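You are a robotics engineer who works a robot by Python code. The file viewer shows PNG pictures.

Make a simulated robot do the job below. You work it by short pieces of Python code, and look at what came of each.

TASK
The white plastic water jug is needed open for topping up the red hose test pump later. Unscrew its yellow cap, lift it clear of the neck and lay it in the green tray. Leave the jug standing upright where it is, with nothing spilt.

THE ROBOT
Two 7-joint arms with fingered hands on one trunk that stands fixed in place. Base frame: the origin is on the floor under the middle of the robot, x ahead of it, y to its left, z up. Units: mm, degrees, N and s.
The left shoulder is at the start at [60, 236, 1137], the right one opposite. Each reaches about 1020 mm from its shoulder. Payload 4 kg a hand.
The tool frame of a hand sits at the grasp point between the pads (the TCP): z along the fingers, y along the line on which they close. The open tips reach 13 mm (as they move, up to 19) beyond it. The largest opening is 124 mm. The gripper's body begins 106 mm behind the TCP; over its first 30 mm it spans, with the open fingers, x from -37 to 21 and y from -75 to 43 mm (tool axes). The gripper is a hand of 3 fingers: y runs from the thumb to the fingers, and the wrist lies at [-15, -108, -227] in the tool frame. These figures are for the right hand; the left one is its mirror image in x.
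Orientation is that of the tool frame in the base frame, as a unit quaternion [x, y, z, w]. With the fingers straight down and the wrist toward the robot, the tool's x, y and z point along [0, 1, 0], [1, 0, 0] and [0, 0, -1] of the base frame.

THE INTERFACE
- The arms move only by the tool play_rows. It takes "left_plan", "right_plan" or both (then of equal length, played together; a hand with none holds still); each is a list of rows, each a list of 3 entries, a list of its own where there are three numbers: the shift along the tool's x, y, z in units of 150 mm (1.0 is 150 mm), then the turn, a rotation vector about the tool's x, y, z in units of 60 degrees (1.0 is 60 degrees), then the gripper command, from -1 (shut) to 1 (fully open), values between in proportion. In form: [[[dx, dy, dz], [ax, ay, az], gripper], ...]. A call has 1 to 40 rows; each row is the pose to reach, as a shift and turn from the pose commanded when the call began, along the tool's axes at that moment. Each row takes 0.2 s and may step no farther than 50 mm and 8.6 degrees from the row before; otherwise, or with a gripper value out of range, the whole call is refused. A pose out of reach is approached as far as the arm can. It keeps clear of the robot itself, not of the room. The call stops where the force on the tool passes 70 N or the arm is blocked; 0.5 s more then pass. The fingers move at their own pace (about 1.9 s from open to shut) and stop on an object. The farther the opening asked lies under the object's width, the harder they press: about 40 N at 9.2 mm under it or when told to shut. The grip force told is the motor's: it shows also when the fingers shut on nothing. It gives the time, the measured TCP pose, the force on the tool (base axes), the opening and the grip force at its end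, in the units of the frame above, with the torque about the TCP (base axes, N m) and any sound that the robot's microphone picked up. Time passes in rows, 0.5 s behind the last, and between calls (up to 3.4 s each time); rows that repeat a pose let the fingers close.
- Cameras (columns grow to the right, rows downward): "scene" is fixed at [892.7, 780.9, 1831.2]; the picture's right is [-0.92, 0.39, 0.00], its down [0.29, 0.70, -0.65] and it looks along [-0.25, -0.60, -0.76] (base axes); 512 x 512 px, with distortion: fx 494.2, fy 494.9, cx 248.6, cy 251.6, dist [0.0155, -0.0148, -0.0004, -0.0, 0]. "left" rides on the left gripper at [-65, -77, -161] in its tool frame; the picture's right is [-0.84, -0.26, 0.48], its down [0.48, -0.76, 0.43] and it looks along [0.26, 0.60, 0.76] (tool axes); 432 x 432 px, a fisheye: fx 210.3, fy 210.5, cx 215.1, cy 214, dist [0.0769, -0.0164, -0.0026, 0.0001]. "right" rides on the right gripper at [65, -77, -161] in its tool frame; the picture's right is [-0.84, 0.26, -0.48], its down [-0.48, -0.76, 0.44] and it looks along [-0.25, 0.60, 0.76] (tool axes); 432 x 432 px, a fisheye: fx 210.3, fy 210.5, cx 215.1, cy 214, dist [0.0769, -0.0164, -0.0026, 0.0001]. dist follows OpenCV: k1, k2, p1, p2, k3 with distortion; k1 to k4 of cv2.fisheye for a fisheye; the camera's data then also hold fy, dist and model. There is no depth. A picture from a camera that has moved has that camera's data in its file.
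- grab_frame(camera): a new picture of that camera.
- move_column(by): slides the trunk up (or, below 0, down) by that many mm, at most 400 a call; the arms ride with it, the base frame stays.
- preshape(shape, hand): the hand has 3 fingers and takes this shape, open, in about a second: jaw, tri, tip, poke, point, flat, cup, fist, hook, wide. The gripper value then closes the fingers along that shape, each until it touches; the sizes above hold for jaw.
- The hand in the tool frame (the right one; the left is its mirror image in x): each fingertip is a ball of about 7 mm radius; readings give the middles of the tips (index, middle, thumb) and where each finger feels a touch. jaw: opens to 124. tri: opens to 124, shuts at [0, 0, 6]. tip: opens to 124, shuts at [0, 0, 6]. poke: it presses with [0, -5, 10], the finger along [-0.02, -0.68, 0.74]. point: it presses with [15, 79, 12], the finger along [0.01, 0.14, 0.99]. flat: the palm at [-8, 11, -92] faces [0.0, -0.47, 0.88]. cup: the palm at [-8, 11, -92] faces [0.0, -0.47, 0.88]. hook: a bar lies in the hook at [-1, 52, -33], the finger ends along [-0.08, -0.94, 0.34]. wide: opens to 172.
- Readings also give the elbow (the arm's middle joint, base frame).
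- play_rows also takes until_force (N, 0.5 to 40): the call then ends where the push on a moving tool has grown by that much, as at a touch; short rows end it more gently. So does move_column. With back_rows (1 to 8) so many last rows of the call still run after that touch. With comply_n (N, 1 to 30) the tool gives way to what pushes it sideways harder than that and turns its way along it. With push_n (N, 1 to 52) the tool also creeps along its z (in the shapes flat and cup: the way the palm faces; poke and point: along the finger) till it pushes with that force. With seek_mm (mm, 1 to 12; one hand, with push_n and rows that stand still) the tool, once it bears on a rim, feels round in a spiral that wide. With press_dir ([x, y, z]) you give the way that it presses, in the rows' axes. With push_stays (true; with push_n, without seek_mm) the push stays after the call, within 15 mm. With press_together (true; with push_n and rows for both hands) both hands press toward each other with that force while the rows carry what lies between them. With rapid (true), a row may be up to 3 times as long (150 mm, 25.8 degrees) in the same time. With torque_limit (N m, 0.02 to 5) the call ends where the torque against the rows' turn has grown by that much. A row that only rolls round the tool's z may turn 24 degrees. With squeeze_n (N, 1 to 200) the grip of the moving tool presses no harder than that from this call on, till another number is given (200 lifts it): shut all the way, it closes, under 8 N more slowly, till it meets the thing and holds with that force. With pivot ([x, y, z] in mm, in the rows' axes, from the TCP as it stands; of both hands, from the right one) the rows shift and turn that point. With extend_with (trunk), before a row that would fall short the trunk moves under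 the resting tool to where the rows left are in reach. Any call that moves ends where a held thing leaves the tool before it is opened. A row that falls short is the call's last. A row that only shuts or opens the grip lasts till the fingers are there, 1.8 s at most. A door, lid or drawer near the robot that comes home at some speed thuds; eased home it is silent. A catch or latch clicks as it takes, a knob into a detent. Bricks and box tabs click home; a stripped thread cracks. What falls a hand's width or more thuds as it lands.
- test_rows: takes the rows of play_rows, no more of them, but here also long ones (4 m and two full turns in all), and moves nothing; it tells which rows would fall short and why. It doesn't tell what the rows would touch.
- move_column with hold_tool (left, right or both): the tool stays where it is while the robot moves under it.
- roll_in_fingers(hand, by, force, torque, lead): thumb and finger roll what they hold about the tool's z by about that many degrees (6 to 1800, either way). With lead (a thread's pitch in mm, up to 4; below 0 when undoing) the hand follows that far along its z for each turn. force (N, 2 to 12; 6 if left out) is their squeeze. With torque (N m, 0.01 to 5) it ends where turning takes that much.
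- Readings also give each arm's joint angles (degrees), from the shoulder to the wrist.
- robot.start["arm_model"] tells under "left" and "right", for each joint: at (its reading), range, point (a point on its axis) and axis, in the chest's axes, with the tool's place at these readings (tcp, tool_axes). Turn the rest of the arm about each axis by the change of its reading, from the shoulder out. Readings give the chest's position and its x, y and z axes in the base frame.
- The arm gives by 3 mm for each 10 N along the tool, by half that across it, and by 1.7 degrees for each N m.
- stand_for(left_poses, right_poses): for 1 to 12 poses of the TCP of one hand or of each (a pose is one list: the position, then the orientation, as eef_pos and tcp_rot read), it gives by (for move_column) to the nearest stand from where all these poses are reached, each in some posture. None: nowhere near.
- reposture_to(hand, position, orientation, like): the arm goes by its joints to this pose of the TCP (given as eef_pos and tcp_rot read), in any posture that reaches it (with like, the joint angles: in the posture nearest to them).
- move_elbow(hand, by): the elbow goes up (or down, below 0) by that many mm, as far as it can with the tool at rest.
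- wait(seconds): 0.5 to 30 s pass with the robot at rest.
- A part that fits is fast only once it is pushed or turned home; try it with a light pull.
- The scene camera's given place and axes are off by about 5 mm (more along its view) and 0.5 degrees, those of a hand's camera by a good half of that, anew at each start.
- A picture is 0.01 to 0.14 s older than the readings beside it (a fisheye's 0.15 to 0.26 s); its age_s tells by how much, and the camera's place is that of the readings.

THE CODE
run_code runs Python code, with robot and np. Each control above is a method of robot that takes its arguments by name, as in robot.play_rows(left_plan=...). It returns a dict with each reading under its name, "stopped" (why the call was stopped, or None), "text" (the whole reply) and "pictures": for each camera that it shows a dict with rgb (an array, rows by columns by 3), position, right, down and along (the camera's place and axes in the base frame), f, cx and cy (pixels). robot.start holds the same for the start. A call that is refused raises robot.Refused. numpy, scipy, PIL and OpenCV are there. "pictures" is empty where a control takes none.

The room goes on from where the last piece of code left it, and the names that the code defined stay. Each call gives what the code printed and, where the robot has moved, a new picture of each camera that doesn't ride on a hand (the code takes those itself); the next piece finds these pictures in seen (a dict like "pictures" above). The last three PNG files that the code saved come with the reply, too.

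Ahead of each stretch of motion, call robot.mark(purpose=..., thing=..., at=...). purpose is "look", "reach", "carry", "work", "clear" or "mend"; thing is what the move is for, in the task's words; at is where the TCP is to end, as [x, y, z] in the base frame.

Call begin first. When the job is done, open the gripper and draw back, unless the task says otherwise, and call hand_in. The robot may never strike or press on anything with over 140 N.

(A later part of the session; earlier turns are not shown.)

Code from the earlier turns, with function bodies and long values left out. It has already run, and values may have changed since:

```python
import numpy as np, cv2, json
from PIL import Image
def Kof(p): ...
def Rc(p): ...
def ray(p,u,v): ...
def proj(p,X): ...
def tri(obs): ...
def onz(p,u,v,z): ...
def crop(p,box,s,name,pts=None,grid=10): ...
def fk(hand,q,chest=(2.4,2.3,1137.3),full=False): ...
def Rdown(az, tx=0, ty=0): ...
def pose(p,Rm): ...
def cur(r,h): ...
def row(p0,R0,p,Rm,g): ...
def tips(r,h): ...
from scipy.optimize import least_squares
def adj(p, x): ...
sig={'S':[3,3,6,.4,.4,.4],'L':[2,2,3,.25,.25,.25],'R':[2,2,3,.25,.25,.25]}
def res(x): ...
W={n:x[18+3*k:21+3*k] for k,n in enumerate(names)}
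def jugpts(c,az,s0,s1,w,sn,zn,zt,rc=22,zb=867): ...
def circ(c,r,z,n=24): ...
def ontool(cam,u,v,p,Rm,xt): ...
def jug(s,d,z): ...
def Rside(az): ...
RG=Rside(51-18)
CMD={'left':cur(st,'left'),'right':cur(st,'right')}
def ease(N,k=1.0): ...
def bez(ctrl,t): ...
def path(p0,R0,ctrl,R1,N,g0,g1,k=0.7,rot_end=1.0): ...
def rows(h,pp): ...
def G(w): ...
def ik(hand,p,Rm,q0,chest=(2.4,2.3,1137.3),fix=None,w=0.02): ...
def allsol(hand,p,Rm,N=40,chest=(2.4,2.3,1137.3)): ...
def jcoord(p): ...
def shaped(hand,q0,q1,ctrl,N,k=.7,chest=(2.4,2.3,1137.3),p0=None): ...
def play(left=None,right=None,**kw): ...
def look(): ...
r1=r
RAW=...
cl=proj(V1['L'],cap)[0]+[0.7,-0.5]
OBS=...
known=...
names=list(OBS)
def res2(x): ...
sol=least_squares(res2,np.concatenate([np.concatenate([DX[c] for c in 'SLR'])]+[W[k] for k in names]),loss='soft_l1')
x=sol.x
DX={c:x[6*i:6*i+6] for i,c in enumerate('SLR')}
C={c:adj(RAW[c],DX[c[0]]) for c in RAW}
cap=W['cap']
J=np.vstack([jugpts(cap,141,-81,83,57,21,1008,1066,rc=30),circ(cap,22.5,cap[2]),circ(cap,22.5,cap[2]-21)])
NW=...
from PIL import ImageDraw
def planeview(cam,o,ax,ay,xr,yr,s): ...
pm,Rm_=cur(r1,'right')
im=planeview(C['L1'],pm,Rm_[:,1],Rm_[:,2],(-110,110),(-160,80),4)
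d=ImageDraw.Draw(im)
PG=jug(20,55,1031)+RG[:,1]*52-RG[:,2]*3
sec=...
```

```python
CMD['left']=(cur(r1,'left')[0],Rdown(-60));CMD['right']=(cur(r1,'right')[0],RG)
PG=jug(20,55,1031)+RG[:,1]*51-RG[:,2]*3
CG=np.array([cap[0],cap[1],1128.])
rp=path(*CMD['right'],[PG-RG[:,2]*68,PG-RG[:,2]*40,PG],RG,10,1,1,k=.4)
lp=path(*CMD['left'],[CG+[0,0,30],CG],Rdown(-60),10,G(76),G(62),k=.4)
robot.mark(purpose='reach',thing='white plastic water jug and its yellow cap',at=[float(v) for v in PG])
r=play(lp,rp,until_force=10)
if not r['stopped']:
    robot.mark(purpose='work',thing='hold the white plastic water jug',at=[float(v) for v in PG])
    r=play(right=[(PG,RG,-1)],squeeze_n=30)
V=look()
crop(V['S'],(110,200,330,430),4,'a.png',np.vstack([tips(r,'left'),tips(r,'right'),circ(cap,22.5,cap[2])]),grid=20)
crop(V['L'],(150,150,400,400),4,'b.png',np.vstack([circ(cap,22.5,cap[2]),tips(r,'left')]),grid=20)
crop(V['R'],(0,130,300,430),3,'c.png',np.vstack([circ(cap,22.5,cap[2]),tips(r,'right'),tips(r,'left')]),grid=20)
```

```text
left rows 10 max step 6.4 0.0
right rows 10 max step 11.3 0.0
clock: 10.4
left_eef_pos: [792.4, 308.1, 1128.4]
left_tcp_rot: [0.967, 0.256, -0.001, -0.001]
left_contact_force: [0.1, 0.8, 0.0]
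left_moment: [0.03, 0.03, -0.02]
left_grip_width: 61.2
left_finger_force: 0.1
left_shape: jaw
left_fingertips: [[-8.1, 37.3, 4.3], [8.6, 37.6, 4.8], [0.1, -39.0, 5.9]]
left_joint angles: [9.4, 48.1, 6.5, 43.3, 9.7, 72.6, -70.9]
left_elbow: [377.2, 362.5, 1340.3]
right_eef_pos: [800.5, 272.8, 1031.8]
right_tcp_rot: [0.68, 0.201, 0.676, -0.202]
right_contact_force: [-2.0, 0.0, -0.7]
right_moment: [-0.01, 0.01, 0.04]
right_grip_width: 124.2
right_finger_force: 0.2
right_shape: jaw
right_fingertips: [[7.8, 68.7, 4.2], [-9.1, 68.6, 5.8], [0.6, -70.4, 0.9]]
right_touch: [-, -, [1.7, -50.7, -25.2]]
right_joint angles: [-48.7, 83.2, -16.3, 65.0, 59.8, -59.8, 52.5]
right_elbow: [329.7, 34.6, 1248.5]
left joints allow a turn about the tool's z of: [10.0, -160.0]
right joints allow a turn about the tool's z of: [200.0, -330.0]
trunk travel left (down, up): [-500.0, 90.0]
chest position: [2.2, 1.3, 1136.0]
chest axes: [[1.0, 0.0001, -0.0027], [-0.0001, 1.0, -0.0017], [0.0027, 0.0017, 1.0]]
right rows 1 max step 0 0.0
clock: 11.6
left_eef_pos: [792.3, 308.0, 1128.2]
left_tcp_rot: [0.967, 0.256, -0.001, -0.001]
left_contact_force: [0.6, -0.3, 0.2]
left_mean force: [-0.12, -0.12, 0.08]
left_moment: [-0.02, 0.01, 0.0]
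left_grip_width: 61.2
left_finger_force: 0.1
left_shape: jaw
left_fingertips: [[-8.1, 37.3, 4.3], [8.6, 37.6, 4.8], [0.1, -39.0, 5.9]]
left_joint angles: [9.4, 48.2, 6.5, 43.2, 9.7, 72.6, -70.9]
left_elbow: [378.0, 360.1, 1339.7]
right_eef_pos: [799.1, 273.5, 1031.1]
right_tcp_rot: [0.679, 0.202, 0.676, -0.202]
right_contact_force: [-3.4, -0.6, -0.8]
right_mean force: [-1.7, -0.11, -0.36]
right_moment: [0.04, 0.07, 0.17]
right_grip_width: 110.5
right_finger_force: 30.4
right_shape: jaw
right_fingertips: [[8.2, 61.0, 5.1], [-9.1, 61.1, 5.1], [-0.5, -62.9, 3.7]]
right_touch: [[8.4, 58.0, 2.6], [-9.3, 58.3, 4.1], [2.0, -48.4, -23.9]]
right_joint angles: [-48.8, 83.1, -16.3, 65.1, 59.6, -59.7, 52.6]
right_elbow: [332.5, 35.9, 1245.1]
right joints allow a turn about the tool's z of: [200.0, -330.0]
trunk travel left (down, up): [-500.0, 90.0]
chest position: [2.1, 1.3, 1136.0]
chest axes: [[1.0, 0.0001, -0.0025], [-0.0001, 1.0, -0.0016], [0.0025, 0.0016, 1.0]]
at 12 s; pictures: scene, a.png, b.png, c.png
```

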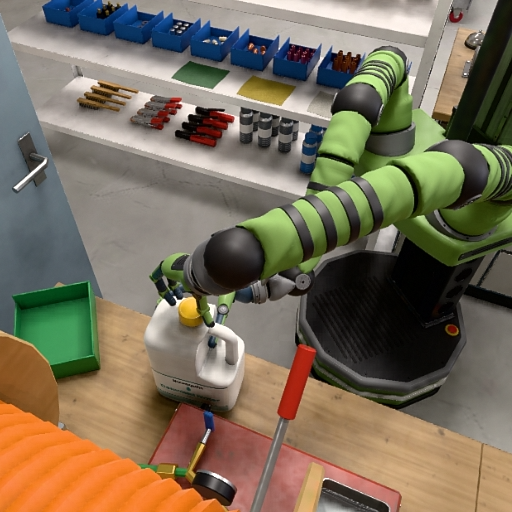

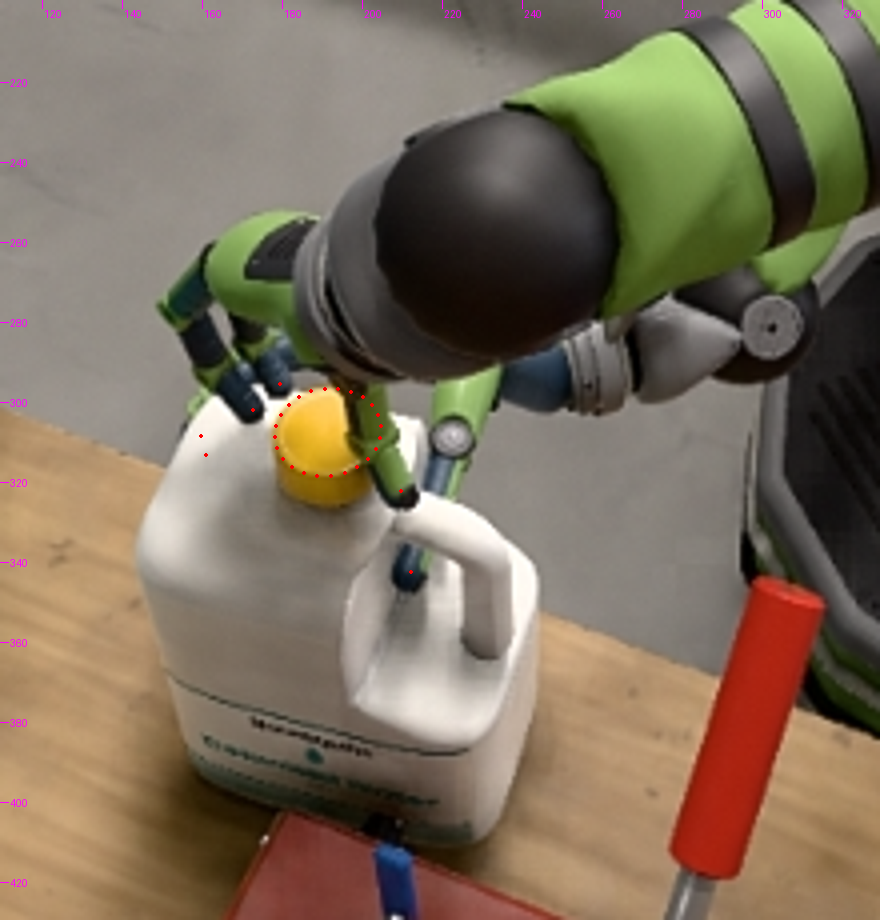

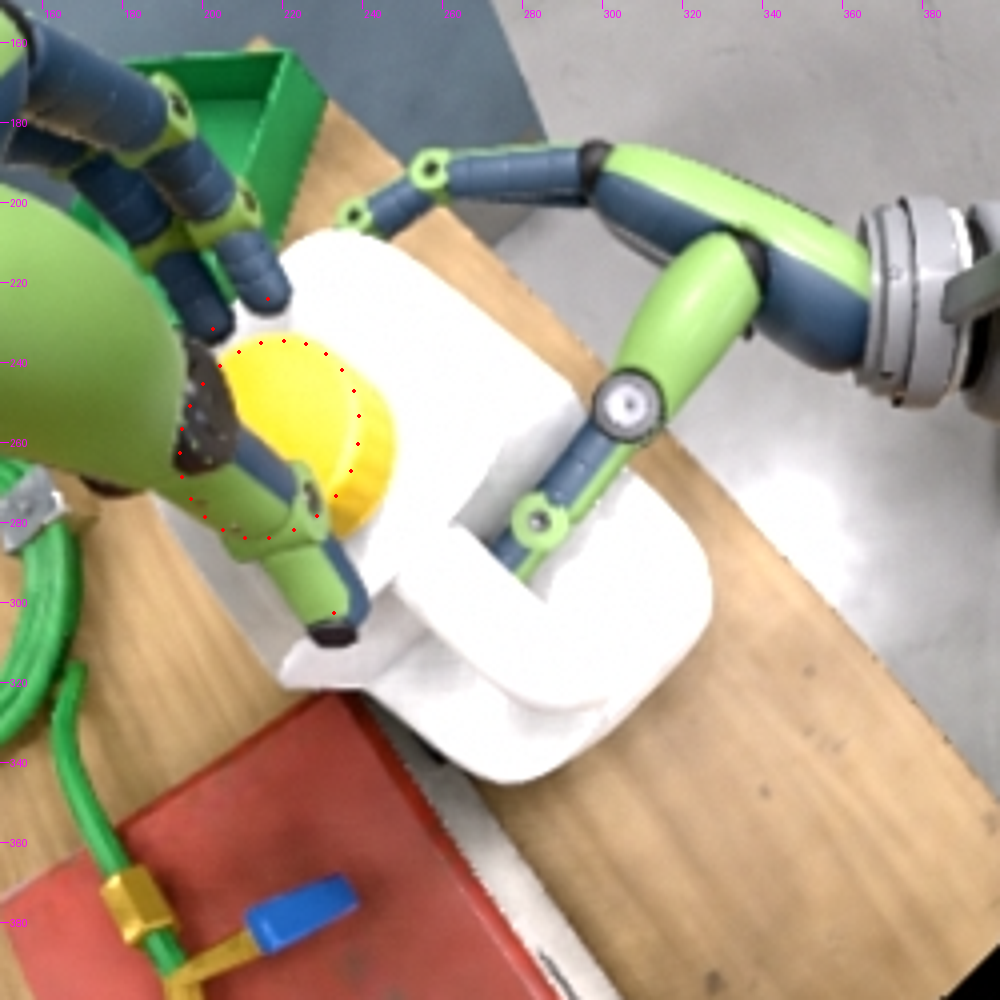

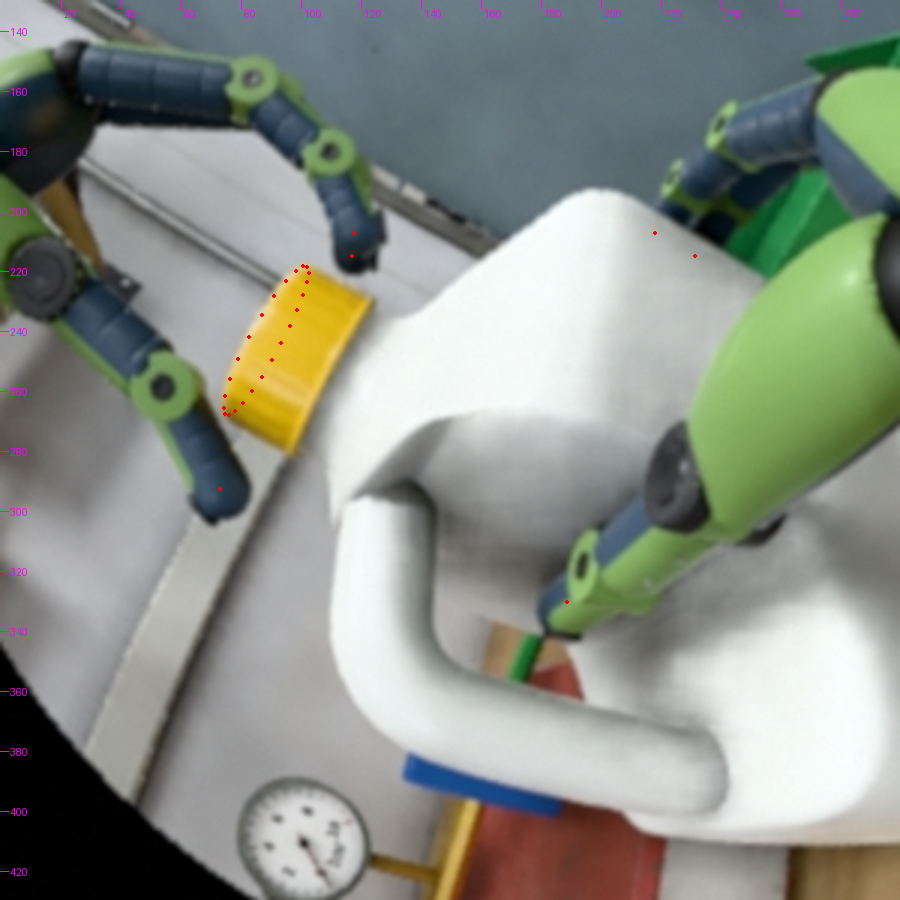

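```python
robot.mark(purpose='work',thing='unscrew the yellow cap',at=[float(v) for v in CG])
r=play(left=[(CG,Rdown(-60),-1)]*3,squeeze_n=200)
T=tips(r,'left');print(T)
def ccentre(T):
    f=lambda v:np.linalg.norm(T[:,:2]-v[:2],axis=1)-v[2]
    return least_squares(f,[cap[0],cap[1],29]).x
print(ccentre(T))
V=look()
crop(V['L'],(170,200,280,310),8,'b.png',np.vstack([circ(cap,22.5,cap[2]),circ(cap,22.5,cap[2]-21),tips(r,'left')]),grid=20)
crop(V['R'],(40,190,160,310),8,'c.png',np.vstack([circ(cap,22.5,cap[2]),circ(cap,22.5,cap[2]-21),tips(r,'left')]),grid=20)
V2=V
```

```text
left rows 3 max step 0 0.0
clock: 13.5
left_eef_pos: [790.9, 308.8, 1129.8]
left_tcp_rot: [0.966, 0.257, 0.002, -0.003]
left_contact_force: [-2.6, 0.1, 3.7]
left_mean force: [-0.41, 0.11, 1.49]
left_moment: [0.16, 0.1, 0.01]
left_grip_width: 44.8
left_finger_force: 40.0
left_shape: jaw
left_fingertips: [[-8.1, 25.5, 4.9], [9.0, 28.2, 5.1], [2.0, -31.9, 8.1]]
left_touch: [[-7.5, 22.8, 4.9], [8.1, 23.6, 5.2], [0.4, -22.9, -0.7]]
left_joint angles: [9.3, 47.8, 6.4, 43.7, 9.5, 72.2, -70.8]
left_elbow: [376.8, 362.5, 1343.6]
right_eef_pos: [800.4, 273.1, 1032.3]
right_tcp_rot: [0.679, 0.201, 0.676, -0.202]
right_contact_force: [-2.8, 0.5, 0.3]
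right_mean force: [-2.75, 0.11, 0.17]
right_moment: [0.01, -0.02, 0.11]
right_grip_width: 101.7
right_finger_force: 30.1
right_shape: jaw
right_fingertips: [[8.2, 61.0, 5.1], [-9.3, 60.8, 5.6], [0.2, -64.6, 4.0]]
right_touch: [[7.5, 56.7, 3.0], [-8.6, 57.1, 3.7], [2.0, -48.2, -29.0]]
right_joint angles: [-48.7, 83.2, -16.4, 65.0, 59.6, -59.7, 52.6]
right_elbow: [333.3, 34.5, 1245.6]
left joints allow a turn about the tool's z of: [10.0, -160.0]
trunk travel left (down, up): [-500.0, 90.0]
chest position: [1.7, 1.2, 1136.0]
chest axes: [[1.0, 0.0001, -0.0022], [-0.0001, 1.0, -0.0015], [0.0022, 0.0015, 1.0]]
[[ 796.55385992  282.68016369 1124.73462548]
 [ 812.73524056  288.83552178 1124.61426195]
 [ 776.80250956  337.53132009 1121.86324946]]
[794.33399557 312.86252246  30.26388241]
at 13 s; pictures: scene, b.png, c.png
```

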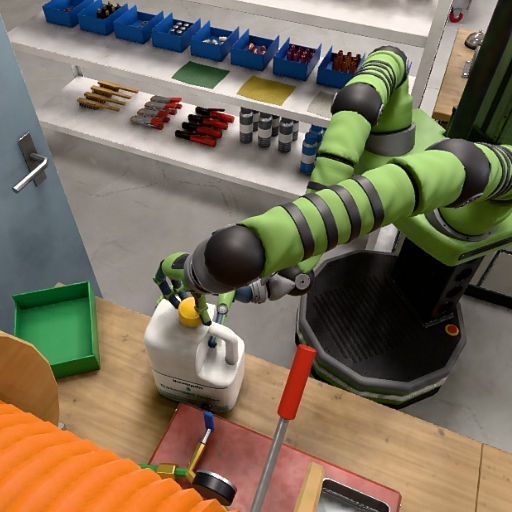

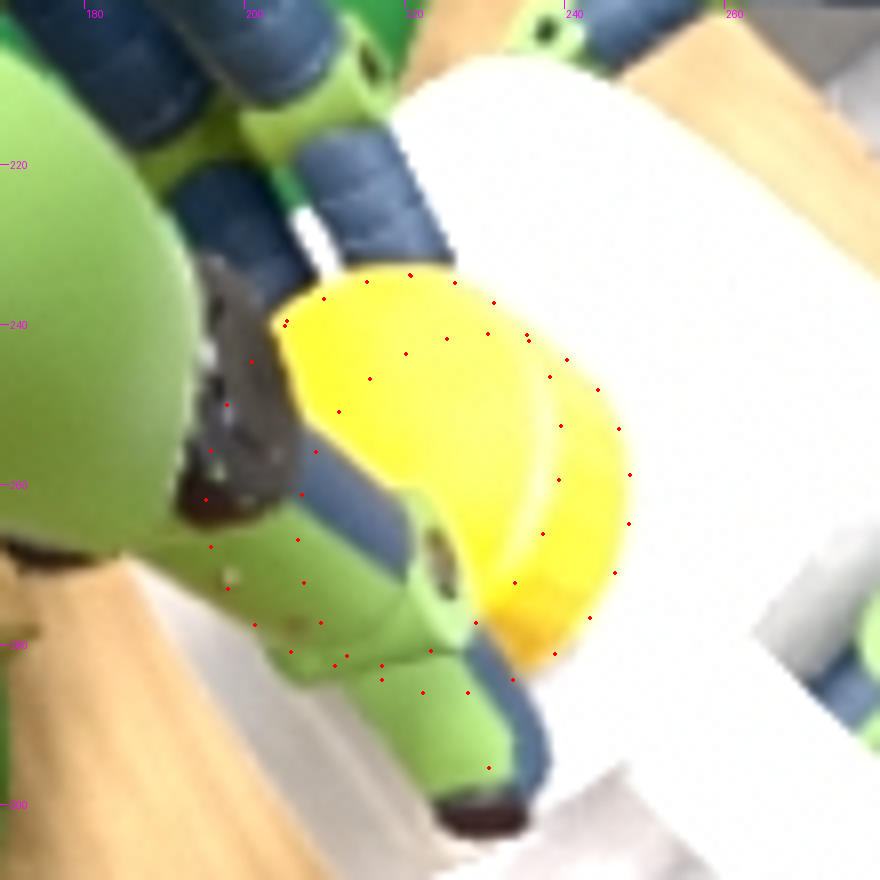

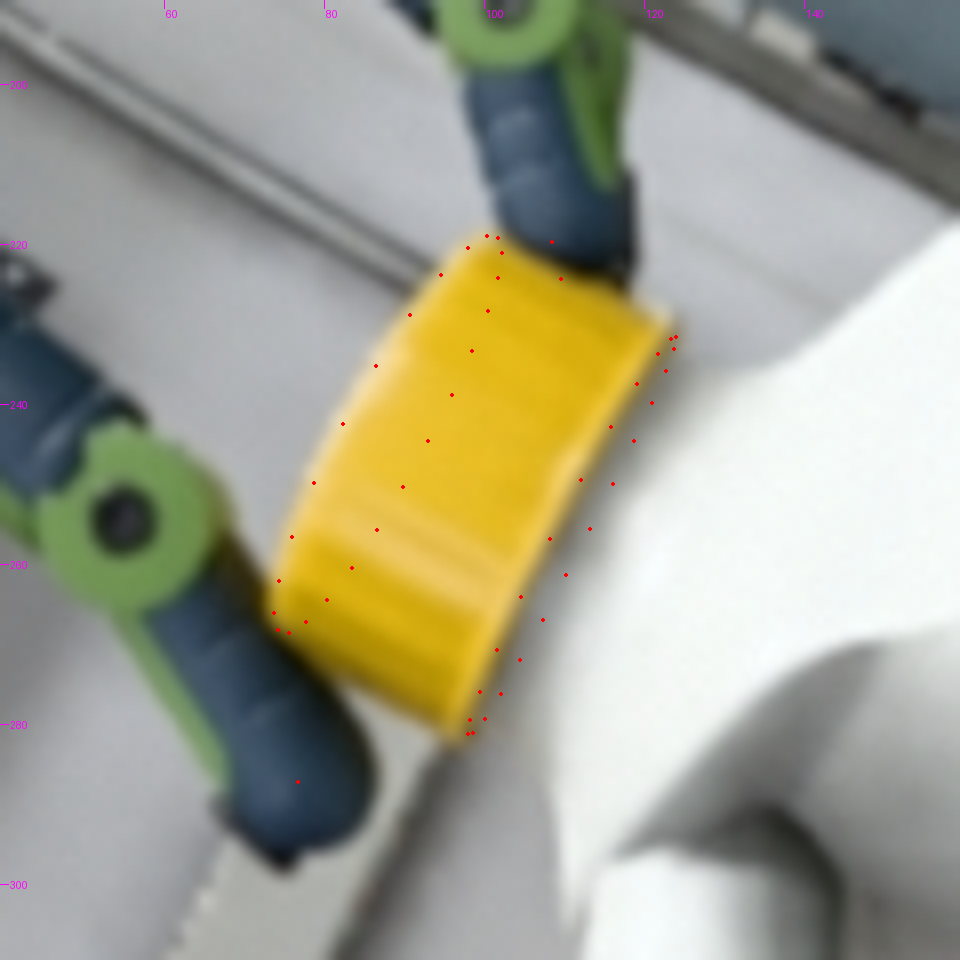

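```python
CA=np.array([792.3,307.3,1128.])
angs=np.cumsum([3,4,5,7]+[8.5]*13+[6.5,4]);print(angs[-1])
pp=[(CA+[0,0,1.2*a/140],Rdown(-60+a),-1) for a in angs]
robot.mark(purpose='work',thing='unscrew the yellow cap',at=[float(v) for v in pp[-1][0]])
r=play(left=pp,torque_limit=2.5)
V=look()
CC=np.vstack([circ(cap,23,cap[2]),circ(cap,23,cap[2]-21)])
crop(V['S'],(110,200,330,430),4,'a.png',np.vstack([J]),grid=20)
crop(V['L'],(0,0,432,432),2,'b.png',CC,grid=20)
crop(V['R'],(40,190,160,310),8,'c.png',CC,grid=20)
```

```text
140.0
left rows 19 max step 0.7 8.5
clock: 15.8
left_eef_pos: [799.2, 297.3, 1130.7]
left_tcp_rot: [0.748, 0.664, 0.001, 0.007]
left_contact_force: [12.1, -2.2, 2.9]
left_moment: [0.02, -0.09, -0.2]
left_grip_width: 0.2
left_finger_force: 40.1
left_shape: jaw
left_fingertips: [[-4.9, -0.8, 2.8], [9.8, 5.6, 3.3], [-13.6, 4.4, 7.1]]
left_touch: [-, [11.2, 1.1, 6.9], -]
left_joint angles: [-10.0, 35.9, -18.2, 70.9, -0.3, 36.0, -14.4]
left_elbow: [322.2, 305.5, 1430.5]
right_eef_pos: [795.3, 279.2, 1036.3]
right_tcp_rot: [0.668, 0.223, 0.682, -0.2]
right_contact_force: [-9.7, -2.2, 4.6]
right_moment: [-0.42, -0.47, 0.52]
right_grip_width: 107.6
right_finger_force: 30.0
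right_shape: jaw
right_fingertips: [[9.1, 56.9, 6.7], [-7.8, 59.5, 6.1], [-0.9, -67.6, 2.8]]
right_touch: [[9.1, 53.3, 3.9], [-8.3, 54.4, 3.5], [1.5, -50.4, -30.6]]
right_joint angles: [-49.5, 83.2, -17.3, 65.9, 57.4, -60.3, 53.7]
right_elbow: [326.2, 39.0, 1244.5]
left joints allow a turn about the tool's z of: [60.0, -100.0]
trunk travel left (down, up): [-499.0, 91.0]
chest position: [2.1, 0.9, 1136.0]
chest axes: [[1.0, -0.0001, -0.0025], [0.0001, 1.0, -0.0013], [0.0025, 0.0013, 1.0]]
stopped in row 10 (left hand): the held thing left the tool; the commanded pose is now the measured one
at 16 s; pictures: scene, a.png, b.png, c.png
```

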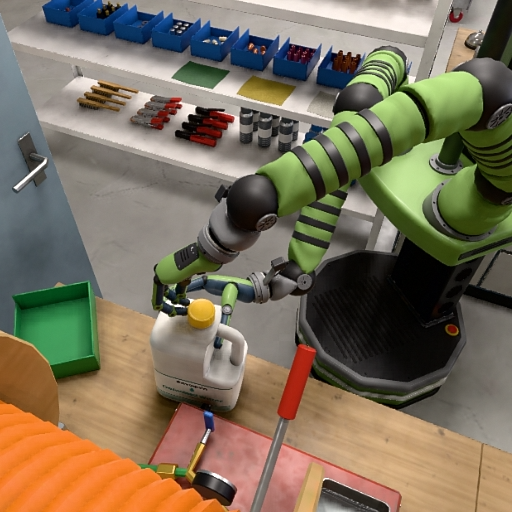

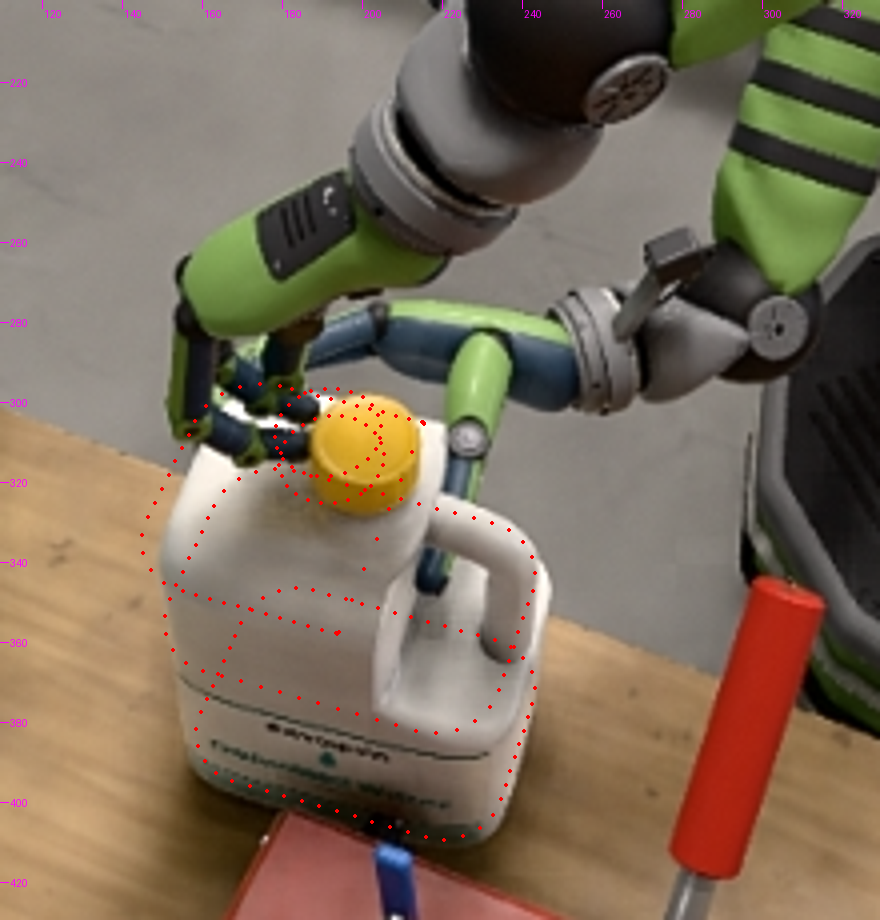

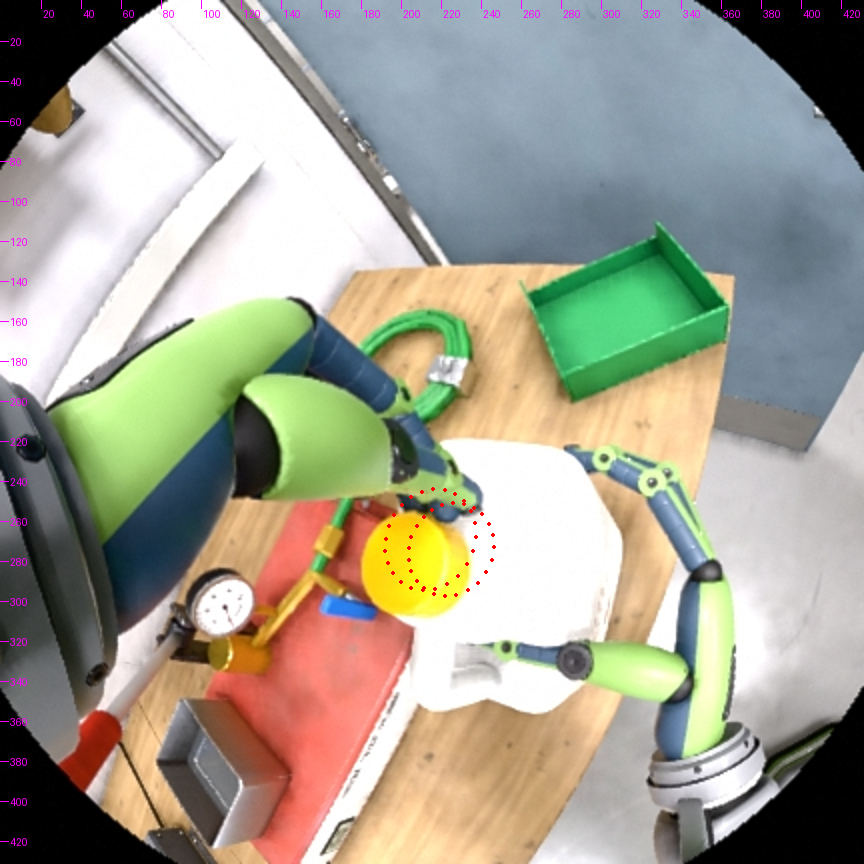

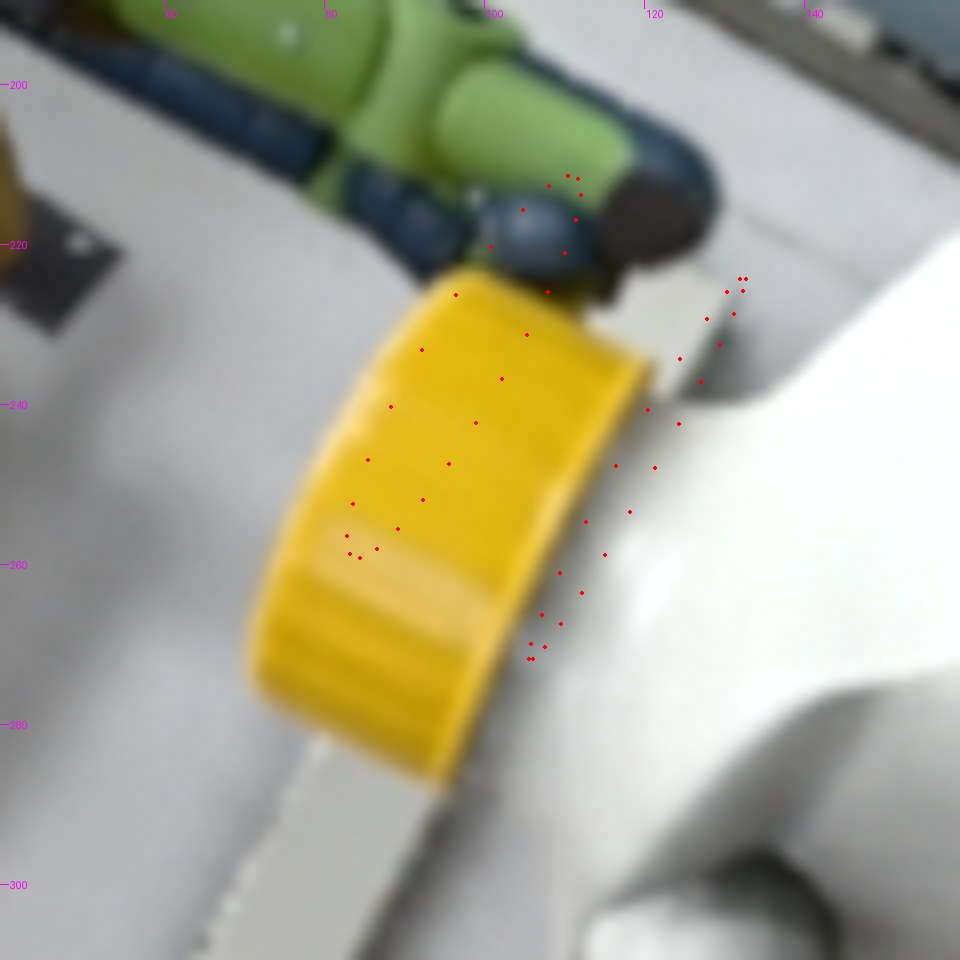

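```python
r3=r;V3=V
crop(V['S'],(130,270,270,430),6,'a.png',J)
crop(V['L'],(160,220,260,320),8,'b.png',tips(r,'left'))
print(tri([(V['S'],200.5,308),(V['L'],202.5,281),(V['R'],84.5,248.5)]))
print(tips(r,'left'))
```

```text
(array([ 782.8,  318.8, 1135.2]), [2.9, 2.7, 2.2])
[[ 797.85474456  292.50394882 1127.92904693]
 [ 805.95804928  306.33673067 1127.38997451]
 [ 802.03227907  283.21008526 1123.75863861]]
at 16 s; pictures: a.png, b.png
```

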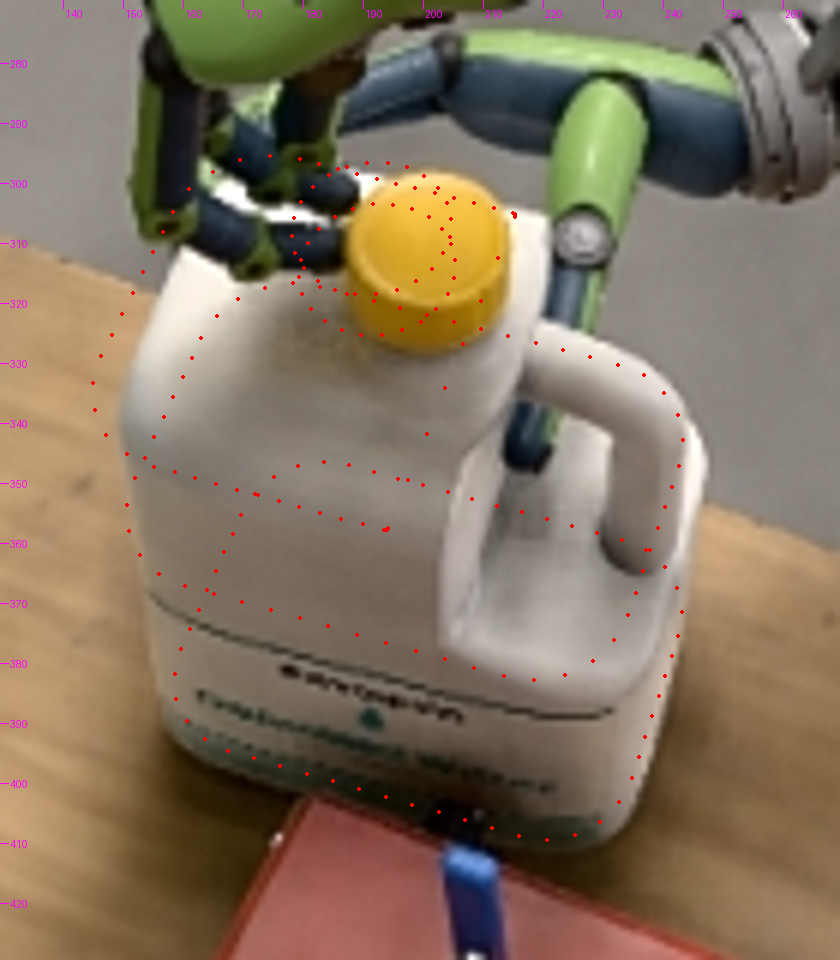

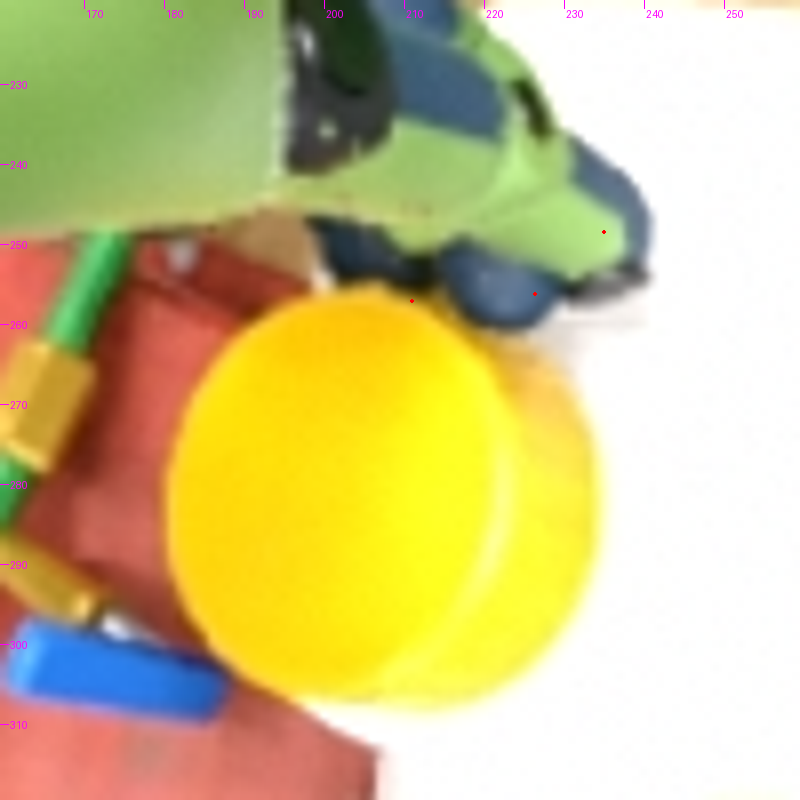

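```python
p0,R0=CMD['left']
az0=np.degrees(np.arctan2(R0[1,1],R0[0,1]));print(az0)
pp=[]
for t in np.linspace(1/7,1,7): pp.append((p0+np.array([17,-15,3])*t,Rdown(az0),-1))
p1=pp[-1][0];UP=np.array([792.3,307.3,1165.])
for i,(p,Rm,g) in enumerate(path(p1,Rdown(az0),[p1+[3,-3,38],UP],Rdown(-35),8,0,1,k=.3)):
    pp.append((p,Rm,-1 if i<1 else G(64)))
robot.mark(purpose='mend',thing='yellow cap',at=[float(v) for v in UP])
r=play(left=pp)
V=look()
crop(V['S'],(110,240,290,430),5,'a.png',J,grid=20)
crop(V['L'],(150,180,350,380),4,'b.png',np.vstack([CC,J]),grid=20)
crop(V['R'],(40,190,160,310),8,'c.png',CC,grid=20)
```

```text
-6.806401903743852
left rows 15 max step 7.7 4.1
clock: 19.5
left_eef_pos: [790.2, 309.9, 1162.6]
left_tcp_rot: [0.888, 0.459, -0.001, -0.002]
left_contact_force: [0.9, -0.6, 0.3]
left_moment: [0.02, -0.01, 0.02]
left_grip_width: 64.3
left_finger_force: 0.1
left_shape: jaw
left_fingertips: [[-8.6, 39.2, 4.4], [9.1, 39.0, 5.3], [0.5, -39.3, 7.1]]
left_joint angles: [3.8, 37.9, -1.2, 57.8, 7.0, 55.4, -47.7]
left_elbow: [335.7, 353.6, 1401.9]
right_eef_pos: [797.6, 278.7, 1033.5]
right_tcp_rot: [0.675, 0.208, 0.678, -0.203]
right_contact_force: [0.0, 0.3, -8.9]
right_moment: [0.14, 0.1, -0.04]
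right_grip_width: 109.3
right_finger_force: 30.3
right_shape: jaw
right_fingertips: [[5.9, 58.4, 5.6], [-9.1, 59.3, 6.1], [-0.5, -65.2, 3.1]]
right_touch: [[5.8, 55.3, 2.8], [-9.9, 54.8, 4.7], [1.0, -49.0, -27.5]]
right_joint angles: [-49.1, 83.3, -16.5, 64.9, 59.0, -60.1, 52.9]
right_elbow: [328.2, 38.3, 1246.2]
left joints allow a turn about the tool's z of: [30.0, -130.0]
trunk travel left (down, up): [-499.0, 91.0]
chest position: [4.5, 2.6, 1136.6]
chest axes: [[1.0, 0.0, -0.0033], [0.0, 1.0, -0.0018], [0.0033, 0.0018, 1.0]]
at 19 s; pictures: scene, a.png, b.png, c.png
```

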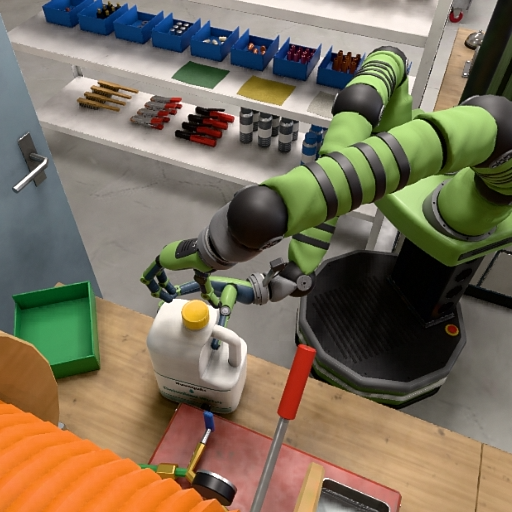

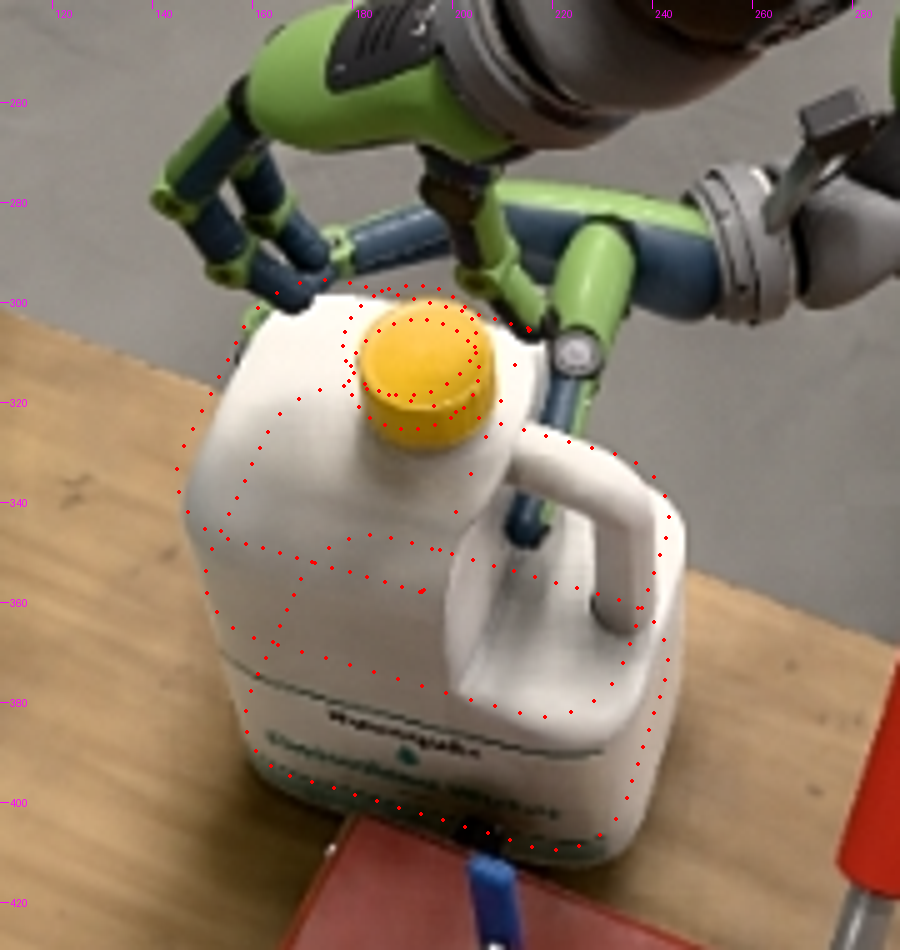

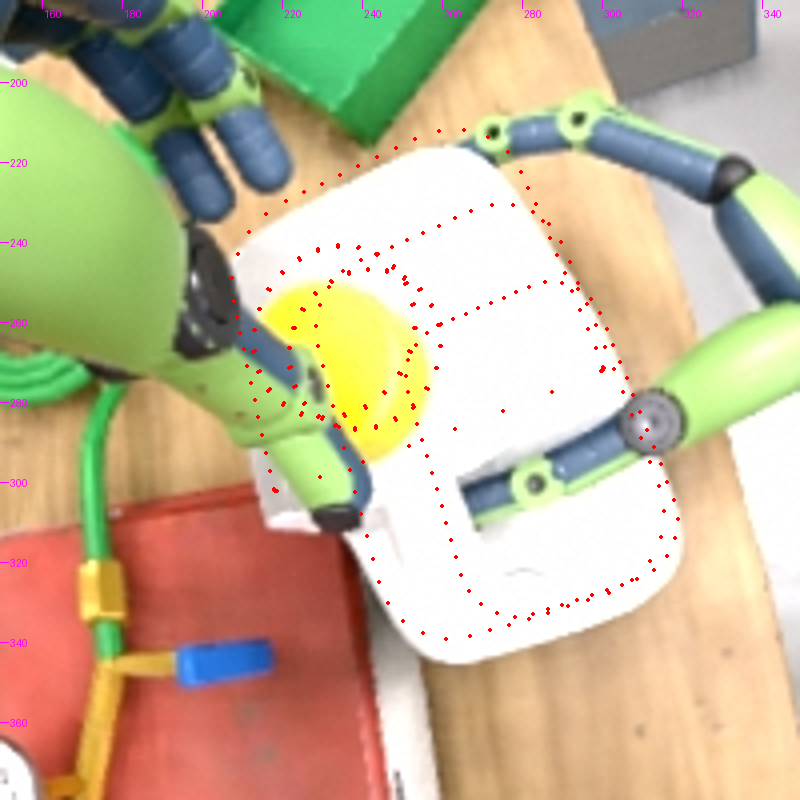

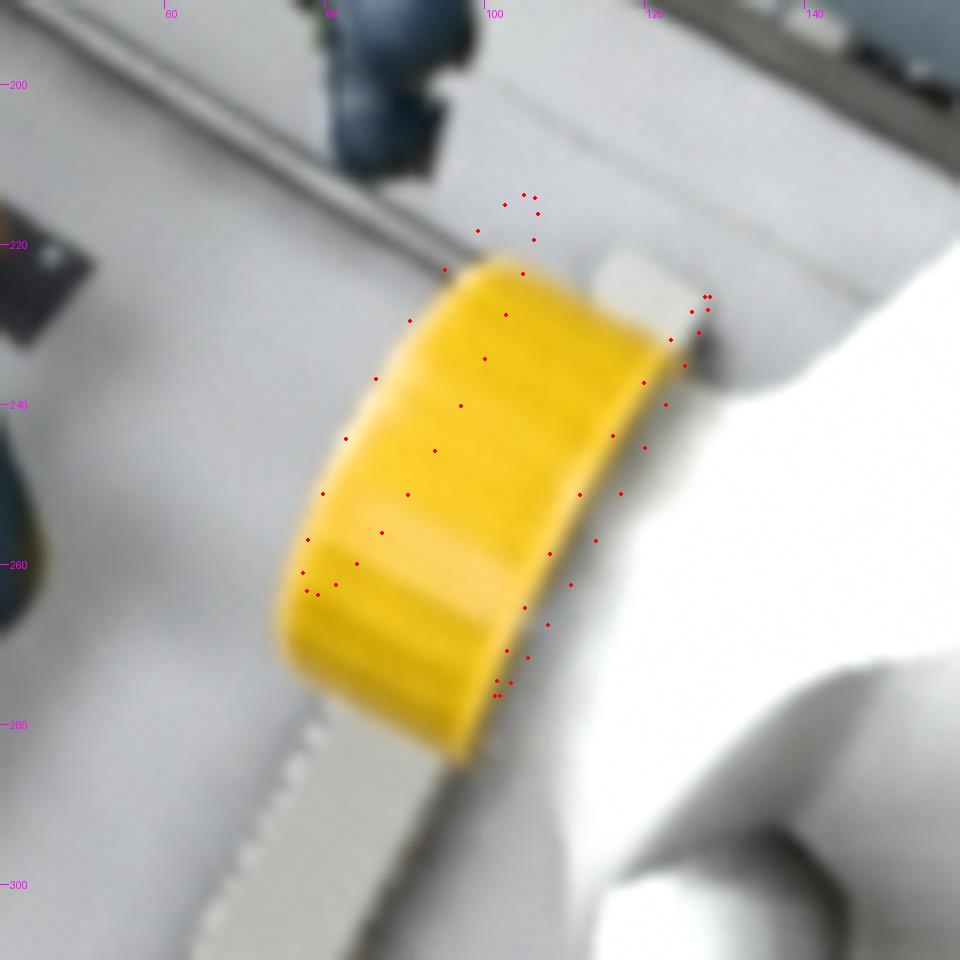

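```python
CMD['right']=cur(r3,'right')
pm,Rm_=cur(r,'right')
PG2=np.array([pm[0]+0.5,pm[1]-0.5,1029.])
robot.mark(purpose='mend',thing='white plastic water jug',at=[float(v) for v in PG2])
r=play(right=path(*CMD['right'],[PG2],Rside(33.6),3,-1,-1,k=0)+[(PG2,Rside(33.6),-1)]*0)
V=look()
def capmask(cam):
    hsv=cv2.cvtColor(cam['rgb'],cv2.COLOR_RGB2HSV)
    return ((hsv[...,0]>=19)&(hsv[...,0]<=34)&(hsv[...,1]>100)&(hsv[...,2]>110))
cap2=cap+[-4,6.5,0]
CC=np.vstack([circ(cap2,23.3,cap2[2]),circ(cap2,23.3,cap2[2]-21)])
crop(V['S'],(160,280,240,350),10,'a.png',CC)
crop(V['L'],(190,230,280,320),9,'b.png',CC)
crop(V['R'],(50,200,150,300),8,'c.png',CC)
```

```text
right rows 3 max step 2.6 0.8
clock: 20.4
left_eef_pos: [789.7, 309.2, 1163.1]
left_tcp_rot: [0.888, 0.459, -0.001, 0.0]
left_contact_force: [-0.2, -0.7, -0.1]
left_moment: [0.0, -0.01, 0.01]
left_grip_width: 64.3
left_finger_force: 0.0
left_shape: jaw
left_fingertips: [[-8.6, 39.2, 4.4], [9.1, 39.0, 5.3], [0.5, -39.3, 7.1]]
left_joint angles: [3.8, 38.1, -1.1, 57.6, 7.0, 55.5, -47.7]
left_elbow: [335.4, 352.8, 1398.3]
right_eef_pos: [798.5, 278.3, 1030.1]
right_tcp_rot: [0.68, 0.194, 0.677, -0.204]
right_contact_force: [-4.2, -1.5, -0.3]
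right_moment: [-0.13, -0.11, 0.23]
right_grip_width: 109.3
right_finger_force: 30.0
right_shape: jaw
right_fingertips: [[8.1, 58.9, 5.7], [-8.8, 60.7, 5.5], [-1.1, -66.7, 3.6]]
right_touch: [[8.9, 54.9, 3.6], [-9.9, 54.5, 4.4], [0.9, -49.0, -27.8]]
right_joint angles: [-48.7, 83.7, -15.6, 63.7, 60.6, -60.0, 51.8]
right_elbow: [331.1, 35.6, 1241.0]
right joints allow a turn about the tool's z of: [200.0, -330.0]
trunk travel left (down, up): [-499.0, 91.0]
chest position: [2.5, 2.1, 1136.1]
chest axes: [[1.0, 0.0001, -0.0024], [-0.0001, 1.0, -0.0016], [0.0024, 0.0016, 1.0]]
at 20 s; pictures: scene, a.png, b.png, c.png
```

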